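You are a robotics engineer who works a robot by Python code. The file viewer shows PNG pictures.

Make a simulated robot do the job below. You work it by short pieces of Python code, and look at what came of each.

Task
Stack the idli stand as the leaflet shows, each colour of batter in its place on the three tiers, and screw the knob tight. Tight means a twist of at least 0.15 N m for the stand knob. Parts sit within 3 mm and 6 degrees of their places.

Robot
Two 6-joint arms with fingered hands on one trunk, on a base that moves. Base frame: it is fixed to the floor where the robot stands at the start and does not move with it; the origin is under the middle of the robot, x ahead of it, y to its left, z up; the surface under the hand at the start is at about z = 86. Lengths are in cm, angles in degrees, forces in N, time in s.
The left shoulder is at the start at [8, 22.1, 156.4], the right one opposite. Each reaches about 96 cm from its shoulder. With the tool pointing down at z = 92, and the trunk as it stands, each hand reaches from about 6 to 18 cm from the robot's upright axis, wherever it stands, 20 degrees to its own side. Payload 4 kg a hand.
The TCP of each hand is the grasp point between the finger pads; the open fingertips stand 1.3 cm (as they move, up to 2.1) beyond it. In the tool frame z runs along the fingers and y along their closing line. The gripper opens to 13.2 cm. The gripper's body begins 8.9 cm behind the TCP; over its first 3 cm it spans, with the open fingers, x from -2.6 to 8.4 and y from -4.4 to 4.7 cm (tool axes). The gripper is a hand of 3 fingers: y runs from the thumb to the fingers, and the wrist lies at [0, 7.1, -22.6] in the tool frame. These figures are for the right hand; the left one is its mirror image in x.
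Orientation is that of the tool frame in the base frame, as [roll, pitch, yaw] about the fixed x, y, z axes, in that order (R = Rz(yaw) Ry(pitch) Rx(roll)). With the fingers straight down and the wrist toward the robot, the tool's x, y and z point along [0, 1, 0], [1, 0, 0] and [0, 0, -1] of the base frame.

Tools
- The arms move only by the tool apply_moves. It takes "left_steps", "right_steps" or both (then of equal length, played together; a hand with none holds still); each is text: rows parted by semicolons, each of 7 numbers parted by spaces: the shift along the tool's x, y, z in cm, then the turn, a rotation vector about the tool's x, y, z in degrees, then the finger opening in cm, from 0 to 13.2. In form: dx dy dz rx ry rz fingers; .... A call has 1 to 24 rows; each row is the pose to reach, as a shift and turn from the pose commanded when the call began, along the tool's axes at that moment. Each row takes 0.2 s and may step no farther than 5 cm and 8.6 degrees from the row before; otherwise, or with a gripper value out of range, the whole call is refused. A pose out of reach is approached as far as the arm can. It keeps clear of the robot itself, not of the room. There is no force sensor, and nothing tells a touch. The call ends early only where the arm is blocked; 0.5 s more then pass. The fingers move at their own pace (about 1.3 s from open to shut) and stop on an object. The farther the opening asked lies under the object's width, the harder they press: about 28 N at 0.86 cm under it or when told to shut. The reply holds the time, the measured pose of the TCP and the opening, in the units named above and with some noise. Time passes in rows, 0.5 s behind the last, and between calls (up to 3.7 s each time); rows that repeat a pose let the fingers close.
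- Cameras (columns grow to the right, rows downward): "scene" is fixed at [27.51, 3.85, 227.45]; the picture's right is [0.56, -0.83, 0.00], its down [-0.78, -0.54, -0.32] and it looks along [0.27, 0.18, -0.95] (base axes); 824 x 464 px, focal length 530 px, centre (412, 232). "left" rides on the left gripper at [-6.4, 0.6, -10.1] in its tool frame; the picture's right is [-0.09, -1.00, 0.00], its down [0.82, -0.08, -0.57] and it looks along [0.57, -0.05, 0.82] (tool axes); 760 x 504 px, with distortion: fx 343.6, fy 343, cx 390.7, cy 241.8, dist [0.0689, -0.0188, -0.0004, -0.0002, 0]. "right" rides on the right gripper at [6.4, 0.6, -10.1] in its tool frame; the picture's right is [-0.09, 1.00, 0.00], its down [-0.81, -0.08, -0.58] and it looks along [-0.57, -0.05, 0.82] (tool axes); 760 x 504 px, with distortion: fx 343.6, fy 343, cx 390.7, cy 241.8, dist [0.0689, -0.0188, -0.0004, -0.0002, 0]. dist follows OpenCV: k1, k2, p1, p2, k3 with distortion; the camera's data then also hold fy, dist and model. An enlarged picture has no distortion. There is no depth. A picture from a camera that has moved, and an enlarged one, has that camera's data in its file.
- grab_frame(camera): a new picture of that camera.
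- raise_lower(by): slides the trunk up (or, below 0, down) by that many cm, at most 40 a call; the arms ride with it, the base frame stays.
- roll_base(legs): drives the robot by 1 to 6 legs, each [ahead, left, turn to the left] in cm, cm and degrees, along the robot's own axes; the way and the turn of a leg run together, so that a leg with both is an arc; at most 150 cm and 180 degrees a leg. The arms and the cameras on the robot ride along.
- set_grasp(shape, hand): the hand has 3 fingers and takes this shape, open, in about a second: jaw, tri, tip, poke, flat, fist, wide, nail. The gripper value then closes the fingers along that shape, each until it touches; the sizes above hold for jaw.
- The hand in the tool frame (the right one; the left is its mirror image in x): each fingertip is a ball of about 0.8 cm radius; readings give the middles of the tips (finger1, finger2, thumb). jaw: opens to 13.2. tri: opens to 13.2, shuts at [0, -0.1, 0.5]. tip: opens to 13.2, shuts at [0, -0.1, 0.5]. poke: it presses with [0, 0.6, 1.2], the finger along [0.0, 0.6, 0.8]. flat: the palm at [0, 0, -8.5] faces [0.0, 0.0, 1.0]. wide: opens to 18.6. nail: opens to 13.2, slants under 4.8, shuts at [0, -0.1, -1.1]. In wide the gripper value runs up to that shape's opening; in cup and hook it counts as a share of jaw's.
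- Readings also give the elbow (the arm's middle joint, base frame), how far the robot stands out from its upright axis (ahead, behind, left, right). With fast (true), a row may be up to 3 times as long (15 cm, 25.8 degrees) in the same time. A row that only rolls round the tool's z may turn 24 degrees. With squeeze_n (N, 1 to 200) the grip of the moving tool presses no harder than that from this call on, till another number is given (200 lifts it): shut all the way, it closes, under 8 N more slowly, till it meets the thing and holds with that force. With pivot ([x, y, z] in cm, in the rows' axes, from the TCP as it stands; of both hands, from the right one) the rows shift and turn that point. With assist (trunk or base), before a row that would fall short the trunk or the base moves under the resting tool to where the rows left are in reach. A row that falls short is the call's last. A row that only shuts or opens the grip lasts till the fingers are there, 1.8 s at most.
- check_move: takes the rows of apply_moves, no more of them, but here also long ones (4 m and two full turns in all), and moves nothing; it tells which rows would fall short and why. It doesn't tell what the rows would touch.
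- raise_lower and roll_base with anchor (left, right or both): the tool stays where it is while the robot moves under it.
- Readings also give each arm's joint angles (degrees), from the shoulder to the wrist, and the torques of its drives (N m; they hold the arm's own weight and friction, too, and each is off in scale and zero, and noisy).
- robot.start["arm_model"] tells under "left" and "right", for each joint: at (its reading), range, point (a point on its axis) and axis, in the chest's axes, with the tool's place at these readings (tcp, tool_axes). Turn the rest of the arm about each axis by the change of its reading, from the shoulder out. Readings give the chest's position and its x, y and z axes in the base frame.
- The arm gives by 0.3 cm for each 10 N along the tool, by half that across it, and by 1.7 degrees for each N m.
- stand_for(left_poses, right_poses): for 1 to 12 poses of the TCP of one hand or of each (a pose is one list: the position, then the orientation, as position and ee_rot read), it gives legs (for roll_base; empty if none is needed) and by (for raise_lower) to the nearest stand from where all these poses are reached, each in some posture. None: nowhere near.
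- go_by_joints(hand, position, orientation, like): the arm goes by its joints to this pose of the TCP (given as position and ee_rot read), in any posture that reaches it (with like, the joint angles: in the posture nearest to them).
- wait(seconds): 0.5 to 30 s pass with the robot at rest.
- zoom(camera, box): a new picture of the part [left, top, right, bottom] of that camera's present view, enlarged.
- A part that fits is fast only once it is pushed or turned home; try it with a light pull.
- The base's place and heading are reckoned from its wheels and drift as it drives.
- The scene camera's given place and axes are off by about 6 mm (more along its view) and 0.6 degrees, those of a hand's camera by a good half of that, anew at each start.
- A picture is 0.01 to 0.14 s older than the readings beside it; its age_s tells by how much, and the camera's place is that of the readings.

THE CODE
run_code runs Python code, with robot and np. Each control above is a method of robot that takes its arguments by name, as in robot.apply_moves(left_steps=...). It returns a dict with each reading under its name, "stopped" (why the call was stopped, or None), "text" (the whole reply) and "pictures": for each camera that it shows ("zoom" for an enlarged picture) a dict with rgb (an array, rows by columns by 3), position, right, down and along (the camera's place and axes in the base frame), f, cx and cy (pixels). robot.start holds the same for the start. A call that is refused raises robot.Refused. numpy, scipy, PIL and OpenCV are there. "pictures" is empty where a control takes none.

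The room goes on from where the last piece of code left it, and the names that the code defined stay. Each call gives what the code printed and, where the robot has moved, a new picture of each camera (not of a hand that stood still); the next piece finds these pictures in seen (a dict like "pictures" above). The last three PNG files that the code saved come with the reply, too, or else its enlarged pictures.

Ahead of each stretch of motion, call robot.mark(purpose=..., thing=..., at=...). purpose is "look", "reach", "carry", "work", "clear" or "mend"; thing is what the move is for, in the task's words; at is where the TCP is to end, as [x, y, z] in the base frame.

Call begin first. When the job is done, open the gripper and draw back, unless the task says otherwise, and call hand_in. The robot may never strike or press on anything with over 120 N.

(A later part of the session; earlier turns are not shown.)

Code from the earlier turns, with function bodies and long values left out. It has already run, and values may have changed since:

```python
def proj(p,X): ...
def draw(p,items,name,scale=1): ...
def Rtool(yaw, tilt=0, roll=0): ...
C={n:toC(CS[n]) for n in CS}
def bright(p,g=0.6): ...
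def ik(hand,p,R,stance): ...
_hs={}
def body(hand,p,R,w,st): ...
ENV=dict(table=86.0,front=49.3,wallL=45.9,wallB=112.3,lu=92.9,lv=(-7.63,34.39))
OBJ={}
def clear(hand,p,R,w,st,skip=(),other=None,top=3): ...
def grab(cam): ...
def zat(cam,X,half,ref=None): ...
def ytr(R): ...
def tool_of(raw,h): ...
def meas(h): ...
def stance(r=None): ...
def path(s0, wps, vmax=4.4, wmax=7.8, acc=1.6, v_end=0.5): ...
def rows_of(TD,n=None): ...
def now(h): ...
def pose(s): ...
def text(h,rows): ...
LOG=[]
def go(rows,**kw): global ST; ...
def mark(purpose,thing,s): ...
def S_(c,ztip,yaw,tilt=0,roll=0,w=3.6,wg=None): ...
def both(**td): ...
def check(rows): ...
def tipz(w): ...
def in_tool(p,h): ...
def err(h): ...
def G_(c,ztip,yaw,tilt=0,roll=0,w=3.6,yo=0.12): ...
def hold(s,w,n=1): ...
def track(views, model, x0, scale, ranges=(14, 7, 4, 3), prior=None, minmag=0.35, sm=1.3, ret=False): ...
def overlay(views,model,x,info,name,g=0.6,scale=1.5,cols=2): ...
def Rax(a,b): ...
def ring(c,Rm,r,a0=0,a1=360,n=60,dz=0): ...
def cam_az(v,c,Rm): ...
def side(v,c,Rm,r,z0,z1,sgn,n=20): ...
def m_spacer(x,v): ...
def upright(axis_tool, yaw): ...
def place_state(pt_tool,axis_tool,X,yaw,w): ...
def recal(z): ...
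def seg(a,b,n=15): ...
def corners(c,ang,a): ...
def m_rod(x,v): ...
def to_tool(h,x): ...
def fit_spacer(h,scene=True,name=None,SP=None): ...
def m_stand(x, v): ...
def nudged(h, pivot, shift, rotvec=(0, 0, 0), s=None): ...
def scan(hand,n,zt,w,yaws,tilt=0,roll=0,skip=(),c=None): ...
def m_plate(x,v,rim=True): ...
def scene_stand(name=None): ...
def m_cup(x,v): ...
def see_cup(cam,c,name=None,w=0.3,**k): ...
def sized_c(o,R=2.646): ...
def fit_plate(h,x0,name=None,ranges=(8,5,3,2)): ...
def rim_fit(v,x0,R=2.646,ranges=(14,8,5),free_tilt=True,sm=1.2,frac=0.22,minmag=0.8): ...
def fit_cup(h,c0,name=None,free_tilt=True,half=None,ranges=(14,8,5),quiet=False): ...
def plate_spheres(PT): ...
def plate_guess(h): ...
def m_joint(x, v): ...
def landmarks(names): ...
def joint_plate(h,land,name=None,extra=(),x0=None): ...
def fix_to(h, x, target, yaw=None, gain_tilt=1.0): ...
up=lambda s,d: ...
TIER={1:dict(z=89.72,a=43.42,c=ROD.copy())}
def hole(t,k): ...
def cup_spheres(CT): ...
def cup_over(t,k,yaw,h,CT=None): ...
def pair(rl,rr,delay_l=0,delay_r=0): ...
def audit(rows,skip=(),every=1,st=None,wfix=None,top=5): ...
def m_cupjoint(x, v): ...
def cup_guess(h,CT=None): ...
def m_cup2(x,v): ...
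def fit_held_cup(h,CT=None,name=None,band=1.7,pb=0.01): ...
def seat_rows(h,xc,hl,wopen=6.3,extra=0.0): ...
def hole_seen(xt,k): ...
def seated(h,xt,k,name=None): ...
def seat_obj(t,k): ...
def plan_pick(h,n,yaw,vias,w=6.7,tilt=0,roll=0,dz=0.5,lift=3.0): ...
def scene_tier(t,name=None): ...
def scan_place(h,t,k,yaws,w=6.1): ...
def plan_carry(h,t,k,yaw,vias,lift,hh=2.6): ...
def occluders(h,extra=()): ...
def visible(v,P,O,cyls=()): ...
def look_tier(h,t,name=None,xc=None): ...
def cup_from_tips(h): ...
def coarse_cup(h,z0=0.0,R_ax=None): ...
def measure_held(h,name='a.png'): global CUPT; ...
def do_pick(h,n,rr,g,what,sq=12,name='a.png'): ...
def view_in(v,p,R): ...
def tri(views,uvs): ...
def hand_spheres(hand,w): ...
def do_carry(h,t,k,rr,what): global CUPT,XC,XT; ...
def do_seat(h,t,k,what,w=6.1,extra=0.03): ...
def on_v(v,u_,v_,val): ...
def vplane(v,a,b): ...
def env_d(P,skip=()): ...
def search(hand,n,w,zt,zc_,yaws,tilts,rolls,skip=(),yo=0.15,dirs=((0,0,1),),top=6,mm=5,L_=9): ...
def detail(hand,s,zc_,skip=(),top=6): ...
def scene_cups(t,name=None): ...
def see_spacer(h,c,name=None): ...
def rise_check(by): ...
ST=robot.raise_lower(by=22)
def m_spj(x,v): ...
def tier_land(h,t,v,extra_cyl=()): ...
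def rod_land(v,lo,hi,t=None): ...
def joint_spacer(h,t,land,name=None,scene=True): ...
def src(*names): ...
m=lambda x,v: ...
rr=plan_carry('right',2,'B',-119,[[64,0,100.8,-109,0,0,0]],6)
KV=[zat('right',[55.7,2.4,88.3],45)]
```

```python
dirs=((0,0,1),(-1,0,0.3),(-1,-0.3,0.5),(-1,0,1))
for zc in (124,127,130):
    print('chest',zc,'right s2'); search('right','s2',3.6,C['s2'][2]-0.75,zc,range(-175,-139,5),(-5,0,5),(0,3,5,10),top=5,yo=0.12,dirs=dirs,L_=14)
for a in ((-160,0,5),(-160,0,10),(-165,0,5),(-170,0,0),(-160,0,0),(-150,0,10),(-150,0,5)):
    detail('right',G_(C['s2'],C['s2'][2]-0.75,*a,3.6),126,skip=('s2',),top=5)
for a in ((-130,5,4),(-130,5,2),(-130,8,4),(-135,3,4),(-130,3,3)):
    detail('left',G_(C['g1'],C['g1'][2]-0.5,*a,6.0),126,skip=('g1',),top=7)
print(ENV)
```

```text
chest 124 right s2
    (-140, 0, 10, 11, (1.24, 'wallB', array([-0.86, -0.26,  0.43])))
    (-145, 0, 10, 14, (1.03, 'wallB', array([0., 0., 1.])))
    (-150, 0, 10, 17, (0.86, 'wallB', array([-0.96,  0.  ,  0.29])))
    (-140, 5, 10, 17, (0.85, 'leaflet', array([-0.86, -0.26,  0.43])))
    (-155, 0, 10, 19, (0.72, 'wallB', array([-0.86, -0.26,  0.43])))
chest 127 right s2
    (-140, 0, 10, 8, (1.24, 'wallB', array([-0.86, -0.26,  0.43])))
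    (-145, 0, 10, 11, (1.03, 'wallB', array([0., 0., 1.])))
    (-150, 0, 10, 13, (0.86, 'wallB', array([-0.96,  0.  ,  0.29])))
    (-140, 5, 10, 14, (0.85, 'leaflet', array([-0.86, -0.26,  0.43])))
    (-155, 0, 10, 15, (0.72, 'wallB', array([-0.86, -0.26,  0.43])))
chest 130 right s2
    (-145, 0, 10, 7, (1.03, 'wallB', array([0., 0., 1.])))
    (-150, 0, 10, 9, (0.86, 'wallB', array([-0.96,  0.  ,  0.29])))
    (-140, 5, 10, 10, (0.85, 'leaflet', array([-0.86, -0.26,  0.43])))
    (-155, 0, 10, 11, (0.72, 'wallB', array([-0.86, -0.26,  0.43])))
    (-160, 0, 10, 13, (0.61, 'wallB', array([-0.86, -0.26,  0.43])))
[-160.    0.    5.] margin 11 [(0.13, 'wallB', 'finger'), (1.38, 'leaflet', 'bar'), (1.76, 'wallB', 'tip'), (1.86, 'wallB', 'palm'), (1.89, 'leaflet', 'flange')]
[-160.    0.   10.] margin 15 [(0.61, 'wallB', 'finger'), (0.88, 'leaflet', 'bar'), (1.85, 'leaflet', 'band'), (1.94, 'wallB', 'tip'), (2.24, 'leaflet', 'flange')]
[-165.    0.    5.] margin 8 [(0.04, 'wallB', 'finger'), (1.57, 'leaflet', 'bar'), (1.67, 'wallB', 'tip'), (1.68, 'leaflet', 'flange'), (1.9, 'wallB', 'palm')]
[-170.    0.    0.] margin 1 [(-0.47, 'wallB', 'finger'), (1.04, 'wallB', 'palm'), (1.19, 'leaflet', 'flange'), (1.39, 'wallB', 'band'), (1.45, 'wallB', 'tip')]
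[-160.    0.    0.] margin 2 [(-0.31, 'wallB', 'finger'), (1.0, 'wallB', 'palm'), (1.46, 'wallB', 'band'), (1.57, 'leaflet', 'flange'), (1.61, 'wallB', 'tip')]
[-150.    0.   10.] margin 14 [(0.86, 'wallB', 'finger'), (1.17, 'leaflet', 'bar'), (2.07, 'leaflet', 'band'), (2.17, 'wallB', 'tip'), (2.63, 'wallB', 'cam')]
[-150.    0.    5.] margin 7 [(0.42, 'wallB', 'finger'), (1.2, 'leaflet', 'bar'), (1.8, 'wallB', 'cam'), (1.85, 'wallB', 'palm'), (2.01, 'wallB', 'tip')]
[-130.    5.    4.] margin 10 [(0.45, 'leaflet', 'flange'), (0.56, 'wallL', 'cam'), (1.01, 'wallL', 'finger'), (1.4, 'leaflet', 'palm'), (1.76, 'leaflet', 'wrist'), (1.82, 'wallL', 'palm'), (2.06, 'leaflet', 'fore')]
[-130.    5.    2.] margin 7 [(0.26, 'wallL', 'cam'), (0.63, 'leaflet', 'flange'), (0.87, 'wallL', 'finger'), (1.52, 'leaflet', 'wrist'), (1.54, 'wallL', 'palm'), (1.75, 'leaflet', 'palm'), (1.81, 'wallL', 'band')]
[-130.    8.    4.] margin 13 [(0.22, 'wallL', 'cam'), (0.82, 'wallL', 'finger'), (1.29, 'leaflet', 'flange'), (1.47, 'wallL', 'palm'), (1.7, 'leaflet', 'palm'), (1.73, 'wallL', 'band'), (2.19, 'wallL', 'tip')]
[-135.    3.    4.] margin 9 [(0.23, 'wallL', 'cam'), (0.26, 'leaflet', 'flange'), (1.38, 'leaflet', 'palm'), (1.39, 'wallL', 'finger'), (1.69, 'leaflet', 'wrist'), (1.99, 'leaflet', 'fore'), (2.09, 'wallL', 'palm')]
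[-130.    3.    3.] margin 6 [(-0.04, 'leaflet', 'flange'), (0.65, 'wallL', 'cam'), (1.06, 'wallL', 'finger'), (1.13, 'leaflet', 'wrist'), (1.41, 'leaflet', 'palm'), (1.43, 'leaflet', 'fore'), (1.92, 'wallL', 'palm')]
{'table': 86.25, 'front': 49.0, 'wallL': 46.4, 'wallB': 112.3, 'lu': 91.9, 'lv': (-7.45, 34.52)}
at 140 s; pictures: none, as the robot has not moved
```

```python
def tool_clear(hand,s,skip,dz=(0,)):
    k=(hand,round(s[6],1))
    if k not in _hs: _hs[k]=hand_spheres(hand,round(s[6],1))
    S,lab=_hs[k]; p,R=pose(s); P=np.c_[S[:,:3]@R.T+p,S[:,3]]; Q=np.vstack([P+[0,0,d,0] for d in dz]); D=env_d(Q,skip)
    k=min(D,key=lambda k:D[k].min()); i=int(D[k].argmin()); return round(float(D[k].min()),2),k,lab[i%len(lab)]
sk=tuple(k for k in OBJ)+('table',)
st=stance()[:3]+(125,)
for yw in range(-180,180,10):
    best=None
    for tl_ in range(-8,9,2):
        for rl in range(-8,9,2):
            if np.hypot(tl_,rl)>8.5: continue
            s=G_(C['g1'],C['g1'][2]-0.5,yw,tl_,rl,6.0); c=tool_clear('left',s,sk,(0,2,4))
            if best is None or c[0]>best[0][0]: best=(c,tl_,rl,s)
    if best[0][0]>-0.5: print(yw,best[:3],round(ik('left',*pose(best[3]),st)['margin']))
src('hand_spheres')
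```

```text
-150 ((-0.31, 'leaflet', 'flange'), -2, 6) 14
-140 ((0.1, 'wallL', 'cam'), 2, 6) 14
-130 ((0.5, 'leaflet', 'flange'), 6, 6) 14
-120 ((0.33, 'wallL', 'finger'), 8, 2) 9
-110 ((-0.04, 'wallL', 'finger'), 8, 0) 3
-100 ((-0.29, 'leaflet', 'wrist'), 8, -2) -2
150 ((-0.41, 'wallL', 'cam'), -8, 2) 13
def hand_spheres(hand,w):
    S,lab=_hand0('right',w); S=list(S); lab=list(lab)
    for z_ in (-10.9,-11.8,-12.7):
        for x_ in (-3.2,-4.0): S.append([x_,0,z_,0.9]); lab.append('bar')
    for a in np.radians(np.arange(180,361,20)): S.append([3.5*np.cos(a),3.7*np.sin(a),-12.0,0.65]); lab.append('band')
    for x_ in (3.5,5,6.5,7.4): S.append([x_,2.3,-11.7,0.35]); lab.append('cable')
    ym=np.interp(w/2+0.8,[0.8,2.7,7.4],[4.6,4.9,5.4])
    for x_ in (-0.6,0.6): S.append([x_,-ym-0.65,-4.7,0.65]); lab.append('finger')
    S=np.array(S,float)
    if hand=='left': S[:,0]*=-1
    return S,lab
at 140 s; pictures: none, as the robot has not moved
```

```python
WL=np.array([84,36.5,98.5,-126,0,0,6.0]); WR=np.array([86.5,-13,96.5,-140,0,0,3.6])
tdR=path(now('right'),[(up(now('right'),3.2),2.2,1.5),(np.array([72,3,100,-127,0,0,5.0]),4.4,5),(WR,4.4,0)])
tdL=path(now('left'),[(WL,4.4,0)])
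rows=both(left=tdL,right=tdR); audit(rows,skip=('table',),top=5)
for zc in (156,148,140,132,128,125,123):
    st=stance()[:3]+(zc,)
    oL,LL=clear('left',*pose(WL),6.0,st,('table',),top=2); oR,LR=clear('right',*pose(WR),3.6,st,('table',),top=2)
    print(zc,round(oL['margin']),LL,np.round(oL['E']),'|',round(oR['margin']),LR,np.round(oR['E']))
```

```text
left 11 rows; joint margin (28.3, 0, array([   6.,  -14.,    0.,  119.,  -25.,  -73., -141.])) max step 6.0 
    [(3.6, 'wallL', 'cam', 0), (8.62, 'tier2', 'tip', 0), (9.63, 'c2A', 'tip', 2), (10.52, 'c2D', 'tip', 0), (11.12, 'leaflet', 'tip', 10)]
right 11 rows; joint margin (17.9, 0, array([-37.,   1.,   0.,  99.,  15., -64., 154.])) max step 6.0 
    [(0.5, 'c2B', 'tip', 0), (0.89, 'c2A', 'tip', 0), (1.62, 'tier2', 'tip', 0), (1.98, 'c2C', 'tip', 0), (5.74, 'g2', 'tip', 10)]
156 44 [(4.31, 'wallL', 'finger'), (11.12, 'leaflet', 'tip')] [ 45.  29. 122.] | 41 [(5.74, 'g2', 'tip'), (7.19, 'p2', 'tip')] [ 47. -16. 122.]
148 33 [(4.31, 'wallL', 'finger'), (11.12, 'leaflet', 'tip')] [ 46.  29. 114.] | 34 [(5.74, 'g2', 'tip'), (7.19, 'p2', 'tip')] [ 47. -16. 114.]
140 23 [(4.31, 'wallL', 'finger'), (6.75, 'c2D', 'fore')] [ 48.  29. 107.] | 29 [(5.74, 'g2', 'tip'), (7.19, 'p2', 'tip')] [ 49. -17. 107.]
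132 13 [(1.48, 'c2D', 'fore'), (1.89, 'tier2', 'fore')] [ 52.  29. 101.] | 20 [(5.74, 'g2', 'tip'), (7.19, 'p2', 'tip')] [ 52. -17. 101.]
128 8 [(-0.43, 'tier2', 'fore'), (-0.22, 'c2D', 'fore')] [54. 29. 99.] | 15 [(5.74, 'g2', 'tip'), (7.19, 'p2', 'tip')] [ 54. -17.  98.]
125 5 [(-1.76, 'tier2', 'fore'), (-0.83, 'c2D', 'fore')] [55. 30. 97.] | 11 [(5.74, 'g2', 'tip'), (7.19, 'p2', 'tip')] [ 55. -17.  97.]
123 3 [(-2.39, 'tier2', 'fore'), (-0.88, 'c2D', 'fore')] [56. 30. 96.] | 9 [(5.74, 'g2', 'tip'), (7.19, 'p2', 'tip')] [ 56. -17.  96.]
at 140 s; pictures: none, as the robot has not moved
```

```python
g1s=G_(C['g1'],C['g1'][2]-0.5,-129,6,5,6.0); print(g1s)
sk=tuple(k for k in OBJ if k!='g1x')+('table',)
print('tool only: rows dz, cols du')
for dz in (0,2,4,6,9,12,16,20,24,28):
    print(dz,[ (lambda c:f'{c[0]:5.2f}{c[1][0]}{c[2][:2]}')(tool_clear('left',g1s+np.r_[du,0,dz,0,0,0,0],sk)) for du in (0,-2,-4,-7,-10,-14,-18)])
print('arm: margin / stand clearance')
stand=('tier1','tier2','rod','c2A','c2D','c1A','c1D')
def arm_info(h,s,zc):
    st=stance()[:3]+(zc,); P,lab,o=body(h,*pose(s),s[6],st); D=env_d(P[-15:],('table',)); k=min(D,key=lambda k:D[k].min()); return round(o['margin']),round(float(D[k].min()),1),k
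for zc in (140,136,132,129,126,123):
    print(zc,[arm_info('left',g1s+np.r_[du,0,dz,0,0,0,0],zc) for du,dz in ((0,0),(0,5),(0,10),(-7,5),(-7,10),(-14,10))])
```

```text
[ 104.916   39.993   89.464 -129.       6.       5.       6.   ]
tool only: rows dz, cols du
0 [' 0.57lfl', ' 0.72wca', ' 0.28lfi', ' 0.15lfi', ' 0.72wca', ' 0.72wca', ' 0.72wca']
2 [' 0.72wca', ' 0.69lfi', '-0.02lfi', ' 0.35lfi', ' 0.72wca', ' 0.72wca', ' 0.72wca']
4 [' 0.72wca', ' 0.13lfi', ' 0.02lfi', ' 0.61lti', ' 0.72wca', ' 0.72wca', ' 0.72wca']
6 [' 0.53lfi', '-0.02lfi', ' 0.22lfi', ' 0.72wca', ' 0.72wca', ' 0.72wca', ' 0.72wca']
9 ['-0.02lfi', ' 0.18lfi', ' 0.58lti', ' 0.72wca', ' 0.72wca', ' 0.72wca', ' 0.72wca']
12 [' 0.13lfi', ' 0.51lfi', ' 0.72wca', ' 0.72wca', ' 0.72wca', ' 0.72wca', ' 0.72wca']
16 [' 0.59lti', ' 0.72wca', ' 0.72wca', ' 0.72wca', ' 0.72wca', ' 0.72wca', ' 0.72wca']
20 [' 0.72wca', ' 0.72wca', ' 0.72wca', ' 0.72wca', ' 0.72wca', ' 0.72wca', ' 0.72wca']
24 [' 0.72wca', ' 0.72wca', ' 0.72wca', ' 0.72wca', ' 0.72wca', ' 0.72wca', ' 0.72wca']
28 [' 0.72wca', ' 0.72wca', ' 0.72wca', ' 0.72wca', ' 0.72wca', ' 0.72wca', ' 0.72wca']
arm: margin / stand clearance
140 [(-9, 2.4, 'leaflet'), (0, 4.9, 'leaflet'), (7, 6.7, 'wallL'), (32, 6.7, 'wallL'), (39, 6.7, 'wallL'), (35, 6.7, 'wallL')]
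136 [(-2, 2.4, 'leaflet'), (6, 4.9, 'leaflet'), (12, 6.7, 'wallL'), (39, 6.7, 'wallL'), (37, 6.7, 'wallL'), (30, 5.5, 'c2D')]
132 [(4, 2.4, 'leaflet'), (11, 4.9, 'leaflet'), (15, 6.7, 'wallL'), (37, 5.8, 'c2D'), (33, 6.7, 'wallL'), (25, 3.4, 'c2D')]
129 [(8, 2.4, 'leaflet'), (14, 4.9, 'leaflet'), (17, 6.7, 'wallL'), (35, 4.2, 'tier2'), (30, 5.7, 'tier2'), (22, 2.1, 'tier2')]
126 [(12, 2.4, 'leaflet'), (16, 4.9, 'leaflet'), (18, 6.7, 'wallL'), (32, 2.5, 'tier2'), (27, 4.3, 'tier2'), (19, 0.8, 'tier2')]
123 [(14, 2.4, 'leaflet'), (18, 4.9, 'leaflet'), (19, 6.7, 'wallL'), (29, 1.1, 'tier2'), (24, 3.0, 'tier2'), (16, -0.1, 'tier2')]
at 140 s; pictures: none, as the robot has not moved
```

```python
from scipy.optimize import minimize
def tc(hand,s,skip):
    w=round(float(s[6]),1); k=(hand,w)
    if k not in _hs: _hs[k]=hand_spheres(hand,w)
    S,lab=_hs[k]; p,R=pose(s); P=np.c_[S[:,:3]@R.T+p,S[:,3]]; D=env_d(P,skip); return min(float(v.min()) for v in D.values())
sk=tuple(OBJ)+('table',)
def best_or(du,dzs,w,lim=9):
    def f(y):
        s=g1s.copy(); s[0]+=du; s[1]+=y[0]; s[3:6]=y[1:]; s[6]=w
        return -min(tc('left',up(s,d),sk) for d in dzs)+0.05*max(0,np.hypot(y[2],y[3])-lim)**2
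    b=None
    for y0 in ([0,-129,6,5],[0.3,-125,3,2],[0,-135,0,3],[0,-120,5,0]):
        r=minimize(f,y0,method='Nelder-Mead',options=dict(xatol=0.05,fatol=0.005,maxfev=250,initial_simplex=np.array([y0]+[np.array(y0)+d for d in np.diag([0.4,4,3,3])],float)))
        if b is None or r.fun<b.fun: b=r
    return round(-b.fun,2),b.x.round(1)
for dz in (3,6,9,12,15): print(dz,best_or(0,(dz,),6.0),best_or(0,(dz,),4.6))
print('all',best_or(0,(2,4,6,8,10,12,14),6.0))
```

```text
3 (np.float64(1.21), array([  -1.1, -121.8,    5.3,   -5.4])) (np.float64(1.26), array([  -1.2, -120.8,    5.4,   -6.3]))
6 (np.float64(0.97), array([  -0.6, -123.7,   -0.9,   -6.4])) (np.float64(1.02), array([  -0.6, -123.4,   -0.2,   -5.6]))
9 (np.float64(0.75), array([   1.3, -132.8,   -6.4,    6.9])) (np.float64(0.78), array([   1.3, -132.4,   -5.5,    7.5]))
12 (np.float64(0.75), array([   1.3, -133. ,   -6.1,    7.2])) (np.float64(0.79), array([   1.3, -132.4,   -5.8,    7.4]))
15 (np.float64(1.09), array([   0.9, -132.8,   -5.9,    7.4])) (np.float64(1.14), array([   0.9, -132.6,   -5.7,    7.5]))
all (np.float64(0.58), array([   0.9, -130.4,    2.2,    8.9]))
at 140 s; pictures: none, as the robot has not moved
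```

```python
for u in (86,89,92,95):
    for z in (99,103,107,111):
        s=np.array([u,40.3,z,-130,2,8,6.0]); I=[arm_info('left',s,zc) for zc in (156,142,132,128)]
        print(u,z,I,round(tc('left',s,sk),2))
```

```text
86 99 [(45, 8.1, 'wallL'), (33, 8.1, 'wallL'), (23, 2.3, 'c2D'), (18, 0.3, 'tier2')] 1.14
86 103 [(41, 8.1, 'wallL'), (30, 8.1, 'wallL'), (18, 2.5, 'c2D'), (14, 0.8, 'tier2')] 1.14
86 107 [(38, 8.1, 'wallL'), (25, 8.1, 'wallL'), (14, 3.4, 'c2D'), (10, 2.0, 'tier2')] 1.14
86 111 [(34, 8.1, 'wallL'), (21, 8.1, 'wallL'), (10, 5.1, 'c2D'), (6, 4.0, 'tier2')] 1.14
89 99 [(43, 8.1, 'wallL'), (34, 8.1, 'wallL'), (25, 2.4, 'c2D'), (21, 0.6, 'tier2')] 1.14
89 103 [(43, 8.1, 'wallL'), (31, 8.1, 'wallL'), (21, 3.1, 'c2D'), (17, 1.5, 'tier2')] 1.14
89 107 [(39, 8.1, 'wallL'), (28, 8.1, 'wallL'), (17, 4.5, 'c2D'), (13, 3.1, 'tier2')] 1.14
89 111 [(36, 8.1, 'wallL'), (23, 8.1, 'wallL'), (13, 6.3, 'c2D'), (10, 5.2, 'tier2')] 1.14
92 99 [(31, 8.1, 'wallL'), (36, 8.1, 'wallL'), (28, 3.2, 'c2D'), (24, 1.4, 'tier2')] 1.14
92 103 [(41, 8.1, 'wallL'), (33, 8.1, 'wallL'), (24, 4.3, 'c2D'), (20, 2.7, 'tier2')] 1.14
92 107 [(41, 8.1, 'wallL'), (30, 8.1, 'wallL'), (20, 5.9, 'c2D'), (16, 4.5, 'tier2')] 1.14
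92 111 [(38, 8.1, 'wallL'), (26, 8.1, 'wallL'), (16, 7.8, 'rod'), (13, 6.5, 'c2A')] 1.14
95 99 [(18, 8.1, 'wallL'), (38, 8.1, 'wallL'), (31, 4.7, 'c2D'), (27, 2.8, 'tier2')] 1.14
95 103 [(28, 8.1, 'wallL'), (35, 8.1, 'wallL'), (27, 6.0, 'c2D'), (23, 4.4, 'tier2')] 1.14
95 107 [(37, 8.1, 'wallL'), (32, 8.1, 'wallL'), (23, 7.6, 'rod'), (20, 6.2, 'c2A')] 1.14
95 111 [(40, 8.1, 'wallL'), (29, 8.1, 'wallL'), (20, 8.1, 'wallL'), (17, 8.0, 'c2A')] 1.14
at 140 s; pictures: none, as the robot has not moved
```

```python
def best_or2(du,dz,w,lim,dvs=(-1.5,1.5)):
    def f(y):
        s=g1s.copy(); s[0]+=du; s[1]+=y[0]; s[2]+=dz; s[3:6]=y[1:]; s[6]=w
        return -tc('left',s,sk)+0.3*max(0,np.hypot(y[2],y[3])-lim)**2
    b=None
    for y0 in ([0,-129,lim*.7,lim*.7],[0.3,-125,0,0],[0,-135,0,lim*.7],[0,-120,lim*.7,0]):
        r=minimize(f,y0,method='Nelder-Mead',options=dict(xatol=0.05,fatol=0.005,maxfev=200,initial_simplex=np.array([y0]+[np.array(y0)+d for d in np.diag([0.4,4,2,2])],float)))
        if b is None or r.fun<b.fun: b=r
    return round(float(-b.fun),2),b.x.round(1).tolist()
for lim in (0.1,4):
    for du,dz in ((0,0),(0,2),(-1,2),(-2,2),(-3,3),(-4,4),(-5,5),(-6,7),(-7,9)):
        print(lim,du,dz,best_or2(du,dz,4.6,lim))
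```

```text
0.1 0 0 (-0.03, [0.4, -131.5, 0.3, 0.1])
0.1 0 2 (0.34, [0.5, -126.5, 0.3, -0.1])
0.1 -1 2 (0.67, [0.2, -126.6, 0.3, 0.1])
0.1 -2 2 (0.89, [0.0, -126.5, 0.0, -0.2])
0.1 -3 3 (0.54, [0.4, -126.7, -0.1, 0.1])
0.1 -4 4 (0.45, [0.5, -126.7, -0.0, 0.1])
0.1 -5 5 (0.59, [0.3, -126.7, -0.0, 0.2])
0.1 -6 7 (0.96, [-0.0, -126.8, -0.2, 0.1])
0.1 -7 9 (1.46, [-0.5, -126.8, -0.2, 0.1])
4 0 0 (0.48, [0.1, -124.6, 4.0, -1.0])
4 0 2 (0.81, [-0.2, -125.0, 4.2, -0.1])
4 -1 2 (1.07, [-0.6, -124.1, 3.3, -2.3])
4 -2 2 (0.99, [-0.5, -124.0, 3.4, -2.4])
4 -3 3 (0.66, [0.7, -129.0, -3.7, 1.7])
4 -4 4 (0.57, [0.8, -129.3, -2.6, 3.2])
4 -5 5 (0.74, [0.6, -129.1, -1.4, 3.8])
4 -6 7 (1.17, [0.2, -129.2, -2.2, 3.4])
4 -7 9 (1.7, [-0.3, -129.4, -2.6, 3.3])
at 140 s; pictures: none, as the robot has not moved
```

```python
def best_s2(lim,zc=128,mm=7):
    st=stance()[:3]+(zc,)
    def S_(y): return G_(C['s2'],C['s2'][2]-0.85,*y,3.6)
    def f(y):
        s=S_(y); return -tc('right',s,sk)+0.3*max(0,np.hypot(y[1],y[2])-lim)**2+0.05*max(0,mm-ik('right',*pose(s),st)['margin'])**2
    b=None
    for y0 in ([-140,0,lim],[-125,lim*.7,lim*.7],[-155,0,lim]):
        r=minimize(f,y0,method='Nelder-Mead',options=dict(xatol=0.1,fatol=0.005,maxfev=200,initial_simplex=np.array([y0]+[np.array(y0)+d for d in np.diag([5,2,-2])],float)))
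        if b is None or r.fun<b.fun: b=r
    s=S_(b.x); return round(tc('right',s,sk),2),b.x.round(1).tolist(),round(ik('right',*pose(s),st)['margin'])
for zc in (128,125):
    for lim in (4,6,8,10): print(zc,lim,best_s2(lim,zc))
g1s=G_(C['g1'],C['g1'][2]-0.5,-124.8,4,-0.5,6.0)
for zc in (130,128,126,124,122): print(zc,arm_info('left',g1s,zc),arm_info('left',np.array([95,39.5,106,-126.7,0,0,6.0]),zc))
detail('left',g1s,125,skip=('g1',))
```

```text
128 4 (0.45, [-149.8, 2.4, 3.9], 6)
128 6 (0.86, [-144.0, 2.2, 5.9], 6)
128 8 (1.25, [-139.2, 1.9, 8.1], 6)
128 10 (1.46, [-138.3, 2.2, 9.9], 8)
125 4 (0.83, [-141.5, 2.6, 3.6], 6)
125 6 (1.02, [-140.2, 1.7, 5.9], 7)
125 8 (1.24, [-139.3, 1.9, 7.9], 9)
125 10 (1.47, [-138.4, 2.2, 10.0], 12)
130 (-3, 0.9, 'leaflet') (17, 7.3, 'wallL')
128 (-1, 0.9, 'leaflet') (15, 7.3, 'wallL')
126 (1, 0.9, 'leaflet') (14, 7.3, 'wallL')
124 (3, 0.9, 'leaflet') (12, 6.8, 'c2A')
122 (4, 0.9, 'leaflet') (11, 6.2, 'c2A')
[-124.8    4.    -0.5] margin 2 [(0.35, 'leaflet', 'flange'), (0.52, 'wallL', 'finger'), (0.55, 'leaflet', 'wrist'), (0.59, 'wallL', 'cam'), (0.85, 'leaflet', 'fore'), (1.27, 'wallL', 'palm')]
at 140 s; pictures: none, as the robot has not moved
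```

```python
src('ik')
def fc(h,s,zc,skip):
    st=stance()[:3]+(zc,); P,lab,o=body(h,*pose(s),s[6],st); D=env_d(P,skip); k=min(D,key=lambda k:D[k].min()); return float(D[k].min()),o['margin'],k,lab[int(D[k].argmin())],o['q']
def best_g1(lim,zc,mm=7,ox=0):
    def S_(y):
        s=G_(C['g1'],C['g1'][2]-0.5,*y,6.0); s[:3]+=Rtool(*y)[:,0]*ox; return s
    def f(y):
        c,m=fc('left',S_(y),zc,('g1','table'))[:2]; return -c+0.3*max(0,np.hypot(y[1],y[2])-lim)**2+0.05*max(0,mm-m)**2
    b=None
    for y0 in ([-130,lim*.7,lim*.7],[-124,lim,0]):
        r=minimize(f,y0,method='Nelder-Mead',options=dict(xatol=0.1,fatol=0.005,maxfev=150,initial_simplex=np.array([y0]+[np.array(y0)+d for d in np.diag([3,-1.5,1.5])],float)))
        if b is None or r.fun<b.fun: b=r
    o=fc('left',S_(b.x),zc,('g1','table')); return b.x.round(1).tolist(),round(o[0],2),round(o[1]),o[2:4],o[4].round()
for zc in (126,123):
    for lim in (4,5,6,8): print(zc,lim,best_g1(lim,zc))
```

```text
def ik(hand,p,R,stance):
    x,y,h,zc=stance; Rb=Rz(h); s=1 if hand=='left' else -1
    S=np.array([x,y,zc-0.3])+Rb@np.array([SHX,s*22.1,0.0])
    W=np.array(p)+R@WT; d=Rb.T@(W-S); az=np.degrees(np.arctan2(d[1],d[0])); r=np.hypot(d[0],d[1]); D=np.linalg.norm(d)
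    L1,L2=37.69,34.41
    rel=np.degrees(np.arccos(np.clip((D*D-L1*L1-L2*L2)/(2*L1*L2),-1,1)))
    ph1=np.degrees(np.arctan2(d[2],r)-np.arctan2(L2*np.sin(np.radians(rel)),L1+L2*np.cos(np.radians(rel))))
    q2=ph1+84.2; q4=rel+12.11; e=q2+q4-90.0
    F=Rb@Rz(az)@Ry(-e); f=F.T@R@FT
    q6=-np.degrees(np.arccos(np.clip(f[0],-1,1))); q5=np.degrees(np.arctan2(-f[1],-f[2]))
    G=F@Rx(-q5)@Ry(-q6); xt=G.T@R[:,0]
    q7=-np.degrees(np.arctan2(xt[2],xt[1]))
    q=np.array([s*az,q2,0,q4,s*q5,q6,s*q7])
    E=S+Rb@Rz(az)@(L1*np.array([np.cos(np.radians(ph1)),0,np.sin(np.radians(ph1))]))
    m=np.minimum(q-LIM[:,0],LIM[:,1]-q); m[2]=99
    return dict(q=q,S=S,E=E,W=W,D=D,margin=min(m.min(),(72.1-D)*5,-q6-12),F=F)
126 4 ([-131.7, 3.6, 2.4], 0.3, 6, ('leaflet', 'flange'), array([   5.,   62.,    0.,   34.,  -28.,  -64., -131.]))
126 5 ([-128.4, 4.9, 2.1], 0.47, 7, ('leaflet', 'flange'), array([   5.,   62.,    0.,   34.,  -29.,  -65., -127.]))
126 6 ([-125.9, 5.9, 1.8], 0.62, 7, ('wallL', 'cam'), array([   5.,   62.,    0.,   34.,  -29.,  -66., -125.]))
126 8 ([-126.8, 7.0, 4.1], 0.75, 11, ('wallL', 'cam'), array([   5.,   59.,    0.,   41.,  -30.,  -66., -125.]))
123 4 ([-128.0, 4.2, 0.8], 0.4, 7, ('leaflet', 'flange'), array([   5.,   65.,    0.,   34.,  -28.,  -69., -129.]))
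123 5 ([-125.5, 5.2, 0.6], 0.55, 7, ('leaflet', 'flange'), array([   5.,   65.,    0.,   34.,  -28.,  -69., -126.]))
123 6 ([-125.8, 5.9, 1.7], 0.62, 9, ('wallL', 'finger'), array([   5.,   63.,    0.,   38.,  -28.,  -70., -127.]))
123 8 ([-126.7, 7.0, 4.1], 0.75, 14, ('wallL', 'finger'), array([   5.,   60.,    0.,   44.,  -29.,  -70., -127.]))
at 140 s; pictures: none, as the robot has not moved
```

```python
WL=np.array([95,39.3,106,-126.7,0,0,6.0]); WR=np.array([88,-13.5,97,-139,0,3,3.6])
tdR=path(now('right'),[(up(now('right'),3.2),2.2,1.5),(np.array([72,3,100,-127,0,0,5.0]),4.4,5),(WR,4.4,0)])
tdL=path(now('left'),[(WL,4.4,0)])
rows=both(left=tdL,right=tdR); audit(rows,skip=('table',),top=5); check(rows)
for zc in (156,148,140,132,128,124):
    st=stance()[:3]+(zc,)
    oL,LL=clear('left',*pose(WL),6.0,st,('table',),top=3); oR,LR=clear('right',*pose(WR),3.6,st,('table',),top=2)
    print(zc,round(oL['margin']),LL,np.round(oL['E']),'|',round(oR['margin']),LR,np.round(oR['E']))
print(ST['text'])
```

```text
left 11 rows; joint margin (23.9, 10, array([   5.,   40.,    0.,   54.,  -31.,  -69., -127.])) max step 10.0 
    [(1.55, 'wallL', 'finger', 10), (7.35, 'leaflet', 'tip', 10), (8.9, 'tier2', 'tip', 0), (10.18, 'c2A', 'tip', 0), (10.86, 'c2D', 'tip', 0)]
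right 11 rows; joint margin (17.9, 0, array([-37.,   1.,   0.,  99.,  15., -64., 154.])) max step 7.0 
    [(0.54, 'c2B', 'tip', 0), (0.92, 'c2A', 'tip', 0), (1.68, 'tier2', 'tip', 0), (2.0, 'c2C', 'tip', 0), (6.16, 'g2', 'tip', 10)]
every row is in reach
left fingertips at the last pose, as now bent (base frame): [[77.3, 61.5, 105.5], [79.5, 60.6, 105.5], [81.1, 68.2, 105.6]]
right fingertips at the last pose, as now bent (base frame): [[86.9, 7.9, 96.2], [84.9, 9.2, 96.2], [90.1, 15.1, 96.8]]
156 24 [(1.55, 'wallL', 'finger'), (7.35, 'leaflet', 'tip'), (12.78, 'wallB', 'finger')] [ 57.  31. 130.] | 42 [(6.16, 'g2', 'tip'), (7.1, 'jug', 'cam')] [ 48. -17. 123.]
148 35 [(1.55, 'wallL', 'finger'), (7.35, 'leaflet', 'tip'), (12.78, 'wallB', 'finger')] [ 57.  31. 122.] | 37 [(6.16, 'g2', 'tip'), (7.1, 'jug', 'cam')] [ 48. -17. 115.]
140 26 [(1.55, 'wallL', 'finger'), (7.35, 'leaflet', 'tip'), (11.66, 'rod', 'fore')] [ 59.  31. 116.] | 31 [(6.16, 'g2', 'tip'), (7.1, 'jug', 'cam')] [ 49. -17. 108.]
132 18 [(1.55, 'wallL', 'finger'), (7.35, 'leaflet', 'tip'), (8.96, 'rod', 'fore')] [ 61.  31. 111.] | 22 [(6.16, 'g2', 'tip'), (7.1, 'jug', 'cam')] [ 52. -17. 102.]
128 15 [(1.55, 'wallL', 'finger'), (7.35, 'leaflet', 'tip'), (8.08, 'c2A', 'fore')] [ 62.  31. 109.] | 17 [(6.16, 'g2', 'tip'), (7.1, 'jug', 'cam')] [ 54. -17.  99.]
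124 12 [(1.55, 'wallL', 'finger'), (6.7, 'c2A', 'fore'), (7.2, 'tier2', 'fore')] [ 63.  31. 108.] | 13 [(6.16, 'g2', 'tip'), (7.1, 'jug', 'cam')] [ 56. -17.  97.]
t: 139.8
left_position: [48.89, 52.41, 101.07]
left_ee_rot: [179.8, 0.1, -28.7]
left_grip_width: 5.97
left_shape: jaw
left_fingertips: [[-1.19, 3.67, 0.48], [1.21, 3.83, 0.55], [0.07, -3.87, 0.43]]
left_joint angles: [6.3, -15.2, 0.0, 119.3, -24.6, -72.4, -140.9]
left_joint torques: [-0.28, 3.14, -0.58, 7.31, -0.39, 0.42, 0.08]
left_elbow: [13.82, 32.78, 119.05]
right_position: [57.05, 30.55, 96.27]
right_ee_rot: [179.2, -0.6, -12.5]
right_grip_width: 6.05
right_shape: jaw
right_fingertips: [[1.17, 3.82, 0.55], [-1.17, 3.77, 0.54], [-0.01, -3.88, 0.4]]
right_joint angles: [-36.8, 0.4, 0.0, 96.2, 16.6, -60.6, 152.5]
right_joint torques: [-1.31, 11.04, -0.08, 9.86, 0.11, 0.45, 0.33]
right_elbow: [34.85, -3.81, 118.78]
right joints allow a turn about the tool's z of: [10.0, -100.0]
trunk travel left (down, up): [-81.7, 2.3]
robot x, y, heading: [18.41, 11.83, 16.8]
stands out: [50.4, 29.0, 36.7, 32.0]
chest position: [18.66, 11.86, 156.19]
chest axes: [[0.9567, 0.2912, -0.0013], [-0.2912, 0.9567, -0.0005], [0.0011, 0.0009, 1.0]]
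at 140 s; pictures: scene
```

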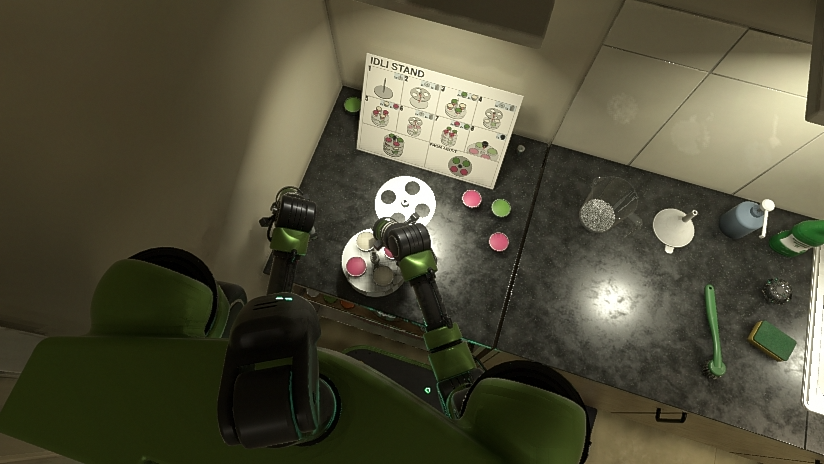

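```python
WL=np.array([95,38.7,105.5,-126.7,0,0,6.0])
rows=both(left=path(now('left'),[(WL,4.4,0)]),right=tdR)
mark('reach','spacer',G_(C['s2'],C['s2'][2]-0.85,-139,2,8,3.6)); r=go(rows); assert r['stopped'] is None
TIER[2]['x']=scene_tier(2); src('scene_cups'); scene_cups(2)
```

```text
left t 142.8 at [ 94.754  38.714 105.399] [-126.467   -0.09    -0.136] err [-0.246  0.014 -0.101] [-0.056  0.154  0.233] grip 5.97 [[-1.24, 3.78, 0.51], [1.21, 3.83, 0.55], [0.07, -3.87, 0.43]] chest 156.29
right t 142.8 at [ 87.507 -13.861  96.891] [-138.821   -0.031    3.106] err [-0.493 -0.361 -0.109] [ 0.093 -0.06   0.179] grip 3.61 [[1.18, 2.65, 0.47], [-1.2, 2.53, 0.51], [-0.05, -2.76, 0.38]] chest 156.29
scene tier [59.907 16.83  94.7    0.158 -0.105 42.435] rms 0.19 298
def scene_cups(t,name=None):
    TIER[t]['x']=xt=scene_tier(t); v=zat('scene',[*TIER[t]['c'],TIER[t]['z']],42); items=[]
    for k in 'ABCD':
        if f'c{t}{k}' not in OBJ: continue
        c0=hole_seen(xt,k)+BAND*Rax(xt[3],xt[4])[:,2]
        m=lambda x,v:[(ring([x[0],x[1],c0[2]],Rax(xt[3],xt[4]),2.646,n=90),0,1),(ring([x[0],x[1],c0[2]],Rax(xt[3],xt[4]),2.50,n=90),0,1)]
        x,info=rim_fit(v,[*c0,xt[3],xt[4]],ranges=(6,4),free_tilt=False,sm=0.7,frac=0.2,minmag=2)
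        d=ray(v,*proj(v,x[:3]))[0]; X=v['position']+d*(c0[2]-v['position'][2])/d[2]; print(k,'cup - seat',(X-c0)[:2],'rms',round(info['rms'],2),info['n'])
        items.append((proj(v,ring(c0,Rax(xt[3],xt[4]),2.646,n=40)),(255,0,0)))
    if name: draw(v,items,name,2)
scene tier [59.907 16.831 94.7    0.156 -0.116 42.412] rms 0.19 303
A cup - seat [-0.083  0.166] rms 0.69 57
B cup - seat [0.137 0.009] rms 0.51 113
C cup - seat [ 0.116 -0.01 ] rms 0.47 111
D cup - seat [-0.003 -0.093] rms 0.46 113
at 143 s; pictures: scene, right, left, 698_zoom.png, 700_zoom.png, 702_zoom.png
```

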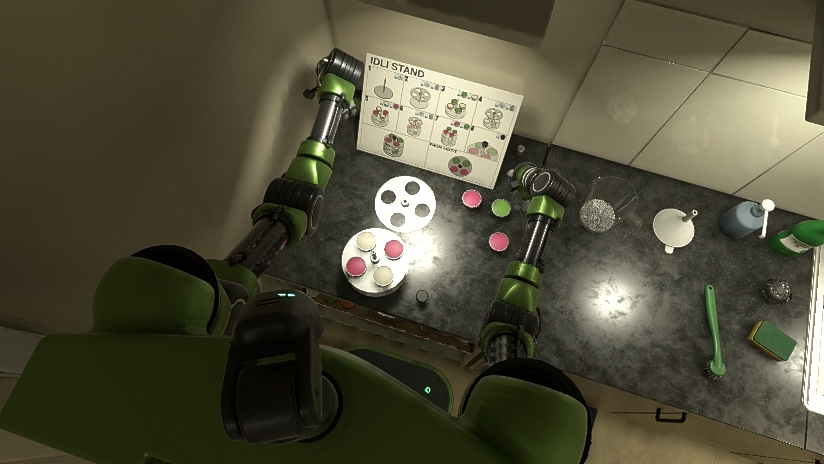

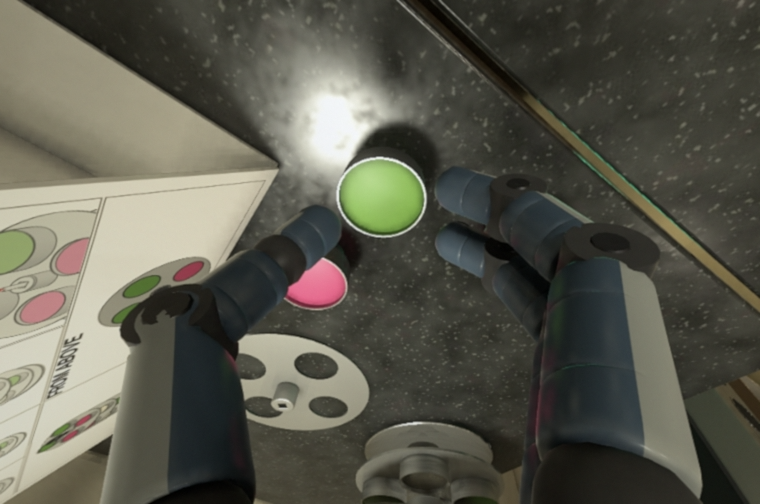

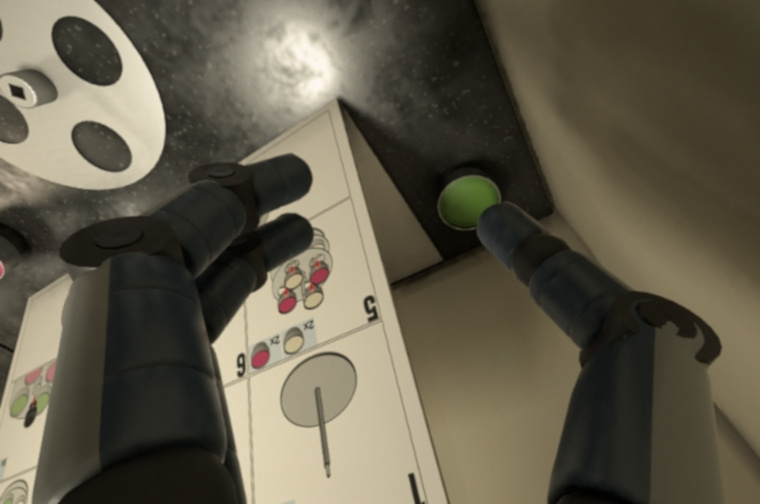

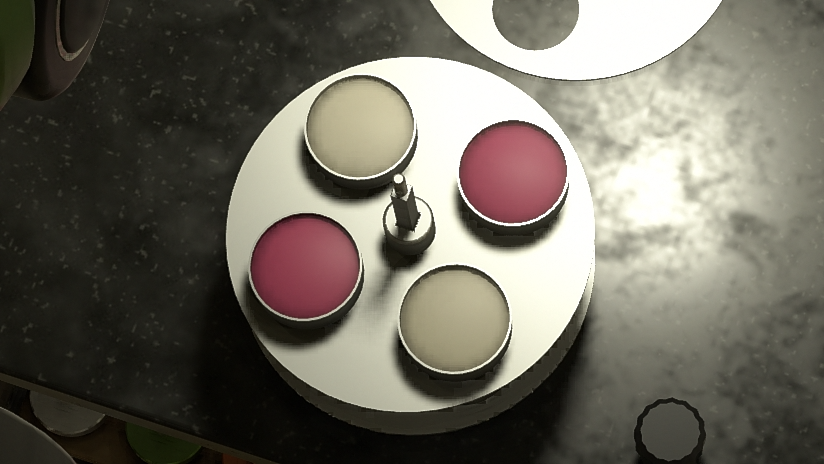

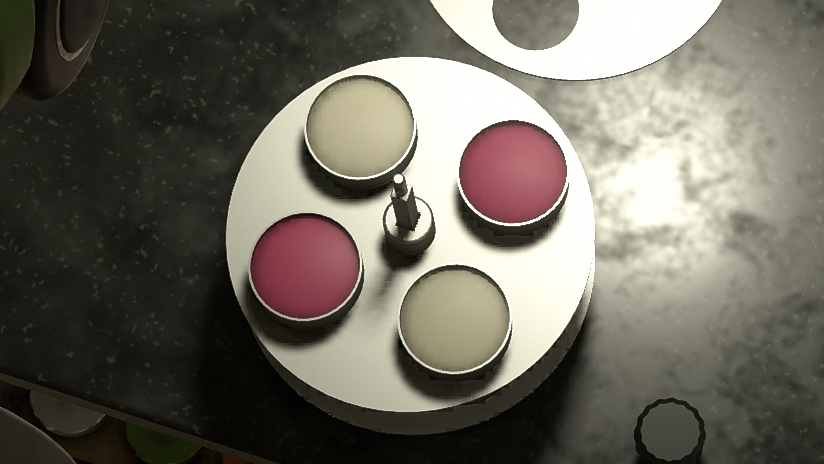

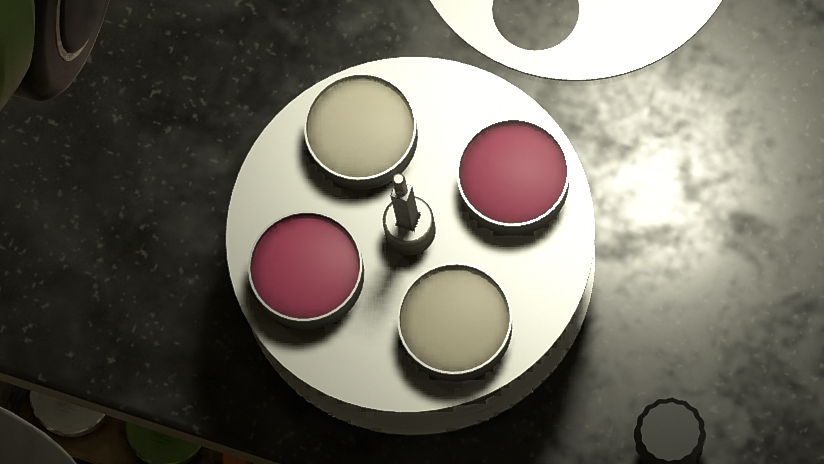

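```python
TIER[2]['x'][5]=44.2
r=robot.raise_lower(by=-32,anchor='both'); ST=r; print(r['stopped'],r['t'],r['chest position'],r['left_joint angles'],r['right_joint angles'])
print(err('left'),err('right'))
v=grab('left')
it=[(proj(v,seg(np.array([91.9,34.52,86.25]),np.array([91.9+15.15,34.52,86.25+26.24]),60)),(255,0,0)),(proj(v,seg(np.array([85,46.4,86.25]),np.array([112.3,46.4,86.25]),60)),(255,0,0)),(proj(v,seg(np.array([112.3,25,86.25]),np.array([112.3,46.4,86.25]),60)),(255,0,0)),(proj(v,ring(C['g1'],np.eye(3),2.65,n=40)),(255,0,0))]
draw(bright(v,0.6),it,'a.png',2)
```

```text
None 147.9 [18.93, 11.84, 124.63] [3.9, 58.0, 0.0, 74.7, -29.7, -102.0, -145.3] [4.0, 37.0, 0.0, 99.6, 29.5, -101.3, 150.3]
[-0.211 -0.261  0.063  0.294 -0.06  -0.067  0.   ] [-0.369 -0.344 -0.156  0.118 -0.068  0.052  0.   ]
at 148 s; pictures: scene, a.png
```

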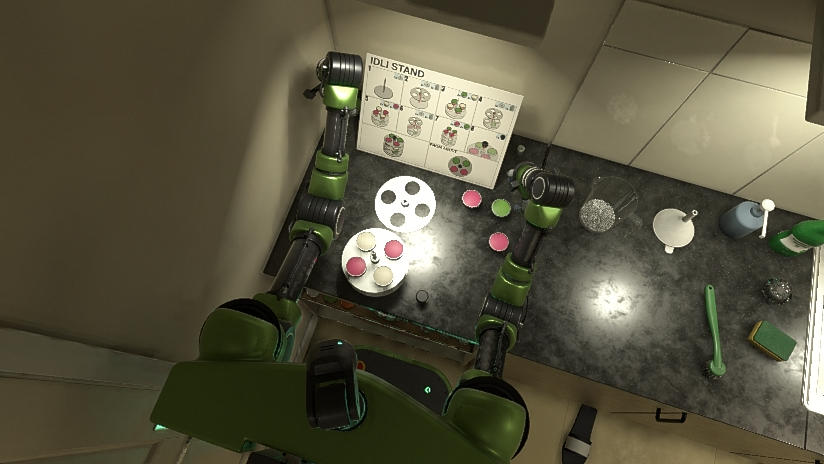

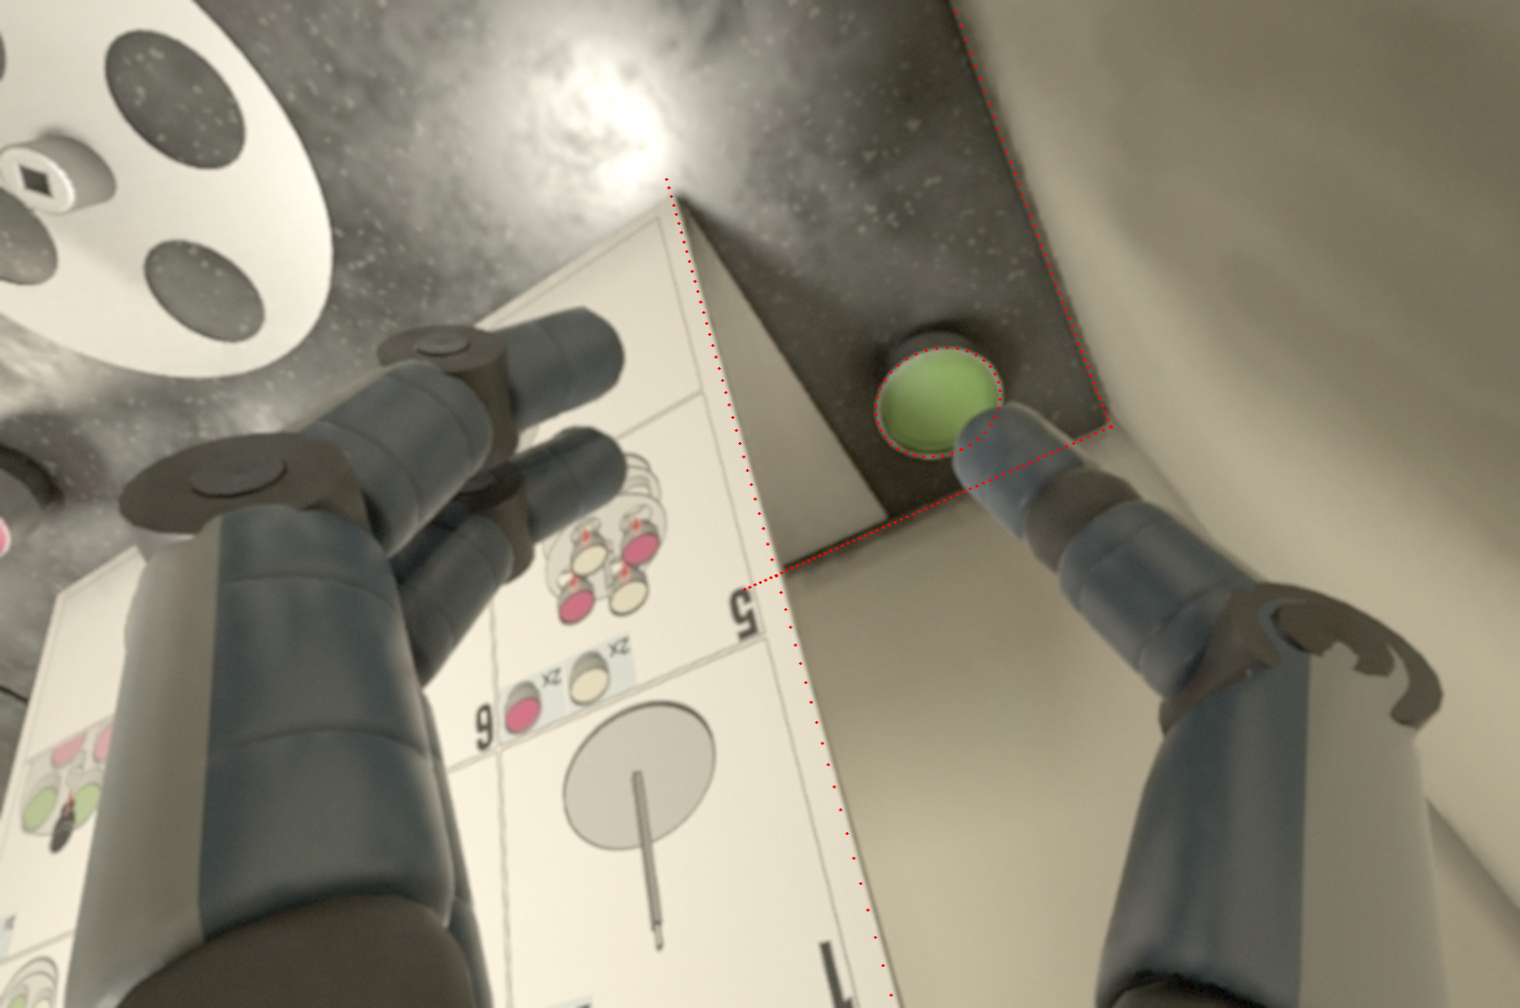

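```python
zc=stance()[3]
g1s=G_(C['g1'],C['g1'][2]-0.5,-126,5.9,1.8,6.0); print(g1s)
def via_(du,dv,dz,yw,tl_,rl,w=6.0): return np.r_[g1s[:3]+[du,dv,dz],yw,tl_,rl,w]
def prof(h,pts,skip,n=8,w=None):
    out=[]
    for a,b in zip(pts[:-1],pts[1:]):
        L=[]
        for t in np.linspace(0,1,n):
            s=a+(b-a)*t; s[6]=round(s[6],1) if w is None else w; L.append(fc(h,s,zc,skip)[:4])
        out.append(min(L,key=lambda x:x[0])+(round(min(l[1] for l in L)),))
    return out
def f(y):
    pts=[via_(-7,y[0],9,-126.7,0,0),via_(-4,y[1],4.3,y[2],y[3],y[4]),via_(-1.8,y[5],2.3,y[6],y[7],y[8]),via_(-0.1,0,1.7,-126,5.9,1.8)]
    P=prof('left',pts,('table',),n=5); return -min(p[0] for p in P)+0.02*max(0,7-min(p[4] for p in P))**2+0.002*(np.hypot(y[3],y[4])+np.hypot(y[7],y[8]))
y0=np.array([0,0.55,-127.5,-1,1,0.1,-126.5,2,1.])
r_=minimize(f,y0,method='Nelder-Mead',options=dict(maxfev=500,initial_simplex=np.vstack([y0,y0+np.diag([.3,.2,1.5,1.5,1.5,.2,1.5,1.5,1.5])])))
y=r_.x; print(y.round(2),r_.fun)
PL=[now('left'),via_(-7,y[0],9,-126.7,0,0),via_(-4,y[1],4.3,y[2],y[3],y[4]),via_(-1.8,y[5],2.3,y[6],y[7],y[8]),via_(-0.1,0,1.7,-126,5.9,1.8),g1s]
for p in prof('left',PL,('table',)): print(p)
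s2s=G_(C['s2'],C['s2'][2]-0.85,-139.3,1.9,7.9,3.6); print(s2s)
PR=[now('right'),s2s+np.r_[-7,-1.5,6,0,-1,-2,0],s2s+np.r_[-1,-0.2,3,0,0,0,0],s2s]
for p in prof('right',PR,('table',)): print(p)
```

```text
[ 104.928   40.014   89.459 -126.       5.9      1.8      6.   ]
[   0.24    0.98 -133.13  -10.92   -0.36    1.01 -132.16    1.67   12.79] -0.5374905560594637
(0.5905505525184281, np.float64(23.328324338179357), 'wallL', 'finger', 13)
(0.5711400851850925, np.float64(12.220919861925452), 'leaflet', 'finger', 8)
(0.5851392755570088, np.float64(8.087379612940921), 'leaflet', 'finger', 8)
(0.5856261855735247, np.float64(28.127889188329647), 'leaflet', 'palm', 10)
(0.4133662335945181, np.float64(8.064557908560346), 'g1', 'tip', 8)
[ 106.477  -11.674   88.622 -139.3      1.9      7.9      3.6  ]
(1.323530929570548, np.float64(28.244946164720744), 'leaflet', 'finger', 13)
(1.14346537075575, np.float64(21.524082216322), 'leaflet', 'band', 17)
(0.6462833984228209, np.float64(12.079184858438126), 's2', 'tip', 10)
at 148 s; pictures: none, as the robot has not moved
```

```python
def mk(y): return [via_(-7,y[0],9,-126.7,0,0),via_(-4,y[1],4.3,y[2],y[3],y[4]),via_(-1.8,y[5],2.3,y[6],y[7],y[8]),via_(-0.1,0,1.7,-126,5.9,1.8)]
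def f(y):
    P=prof('left',mk(y),('table',),n=5); return -min(p[0] for p in P)+0.02*max(0,7-min(p[4] for p in P))**2+0.003*(y[3]**2+y[4]**2+(y[7]-3)**2+(y[8]-1)**2)
y0=np.array([0.1,0.5,-127,0,0.5,0.15,-126.8,1.5,1.])
r_=minimize(f,y0,method='Nelder-Mead',options=dict(maxfev=500,initial_simplex=np.vstack([y0,y0+np.diag([.2,.15,1,1,1,.15,1,1,1])])))
y=r_.x; print(y.round(2),r_.fun); PL=[now('left')]+mk(y)+[g1s]
for p in prof('left',PL,('table',)): print(p)
print([ (l[0],l[1][:3].round(0).tolist(),l[2].round(2).tolist()) for l in LOG if l[1][0]>92])
```

```text
[  -0.53    0.53 -127.61   -0.75    0.54    0.4  -126.83    3.02    1.94] -0.41430533167434846
(1.3490251419110366, np.float64(22.93467639382385), 'leaflet', 'tip', 13)
(0.4135924353171323, np.float64(23.063214774610472), 'leaflet', 'finger', 20)
(0.4170392745199336, np.float64(18.98543691120068), 'leaflet', 'finger', 15)
(0.42023985286682686, np.float64(15.058406415185601), 'wallL', 'finger', 10)
(0.4133662335945181, np.float64(8.064557908560346), 'g1', 'tip', 8)
[('left', [98.0, 40.0, 95.0], [-0.37, -0.06, 0.18]), ('right', [100.0, -13.0, 93.0], [-0.21, -0.35, 0.15]), ('left', [98.0, 41.0, 89.0], [-0.19, -0.06, -0.09]), ('right', [100.0, -13.0, 89.0], [-0.29, -0.34, 0.04]), ('left', [95.0, 39.0, 106.0], [-0.25, 0.01, -0.1])]
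at 148 s; pictures: none, as the robot has not moved
```

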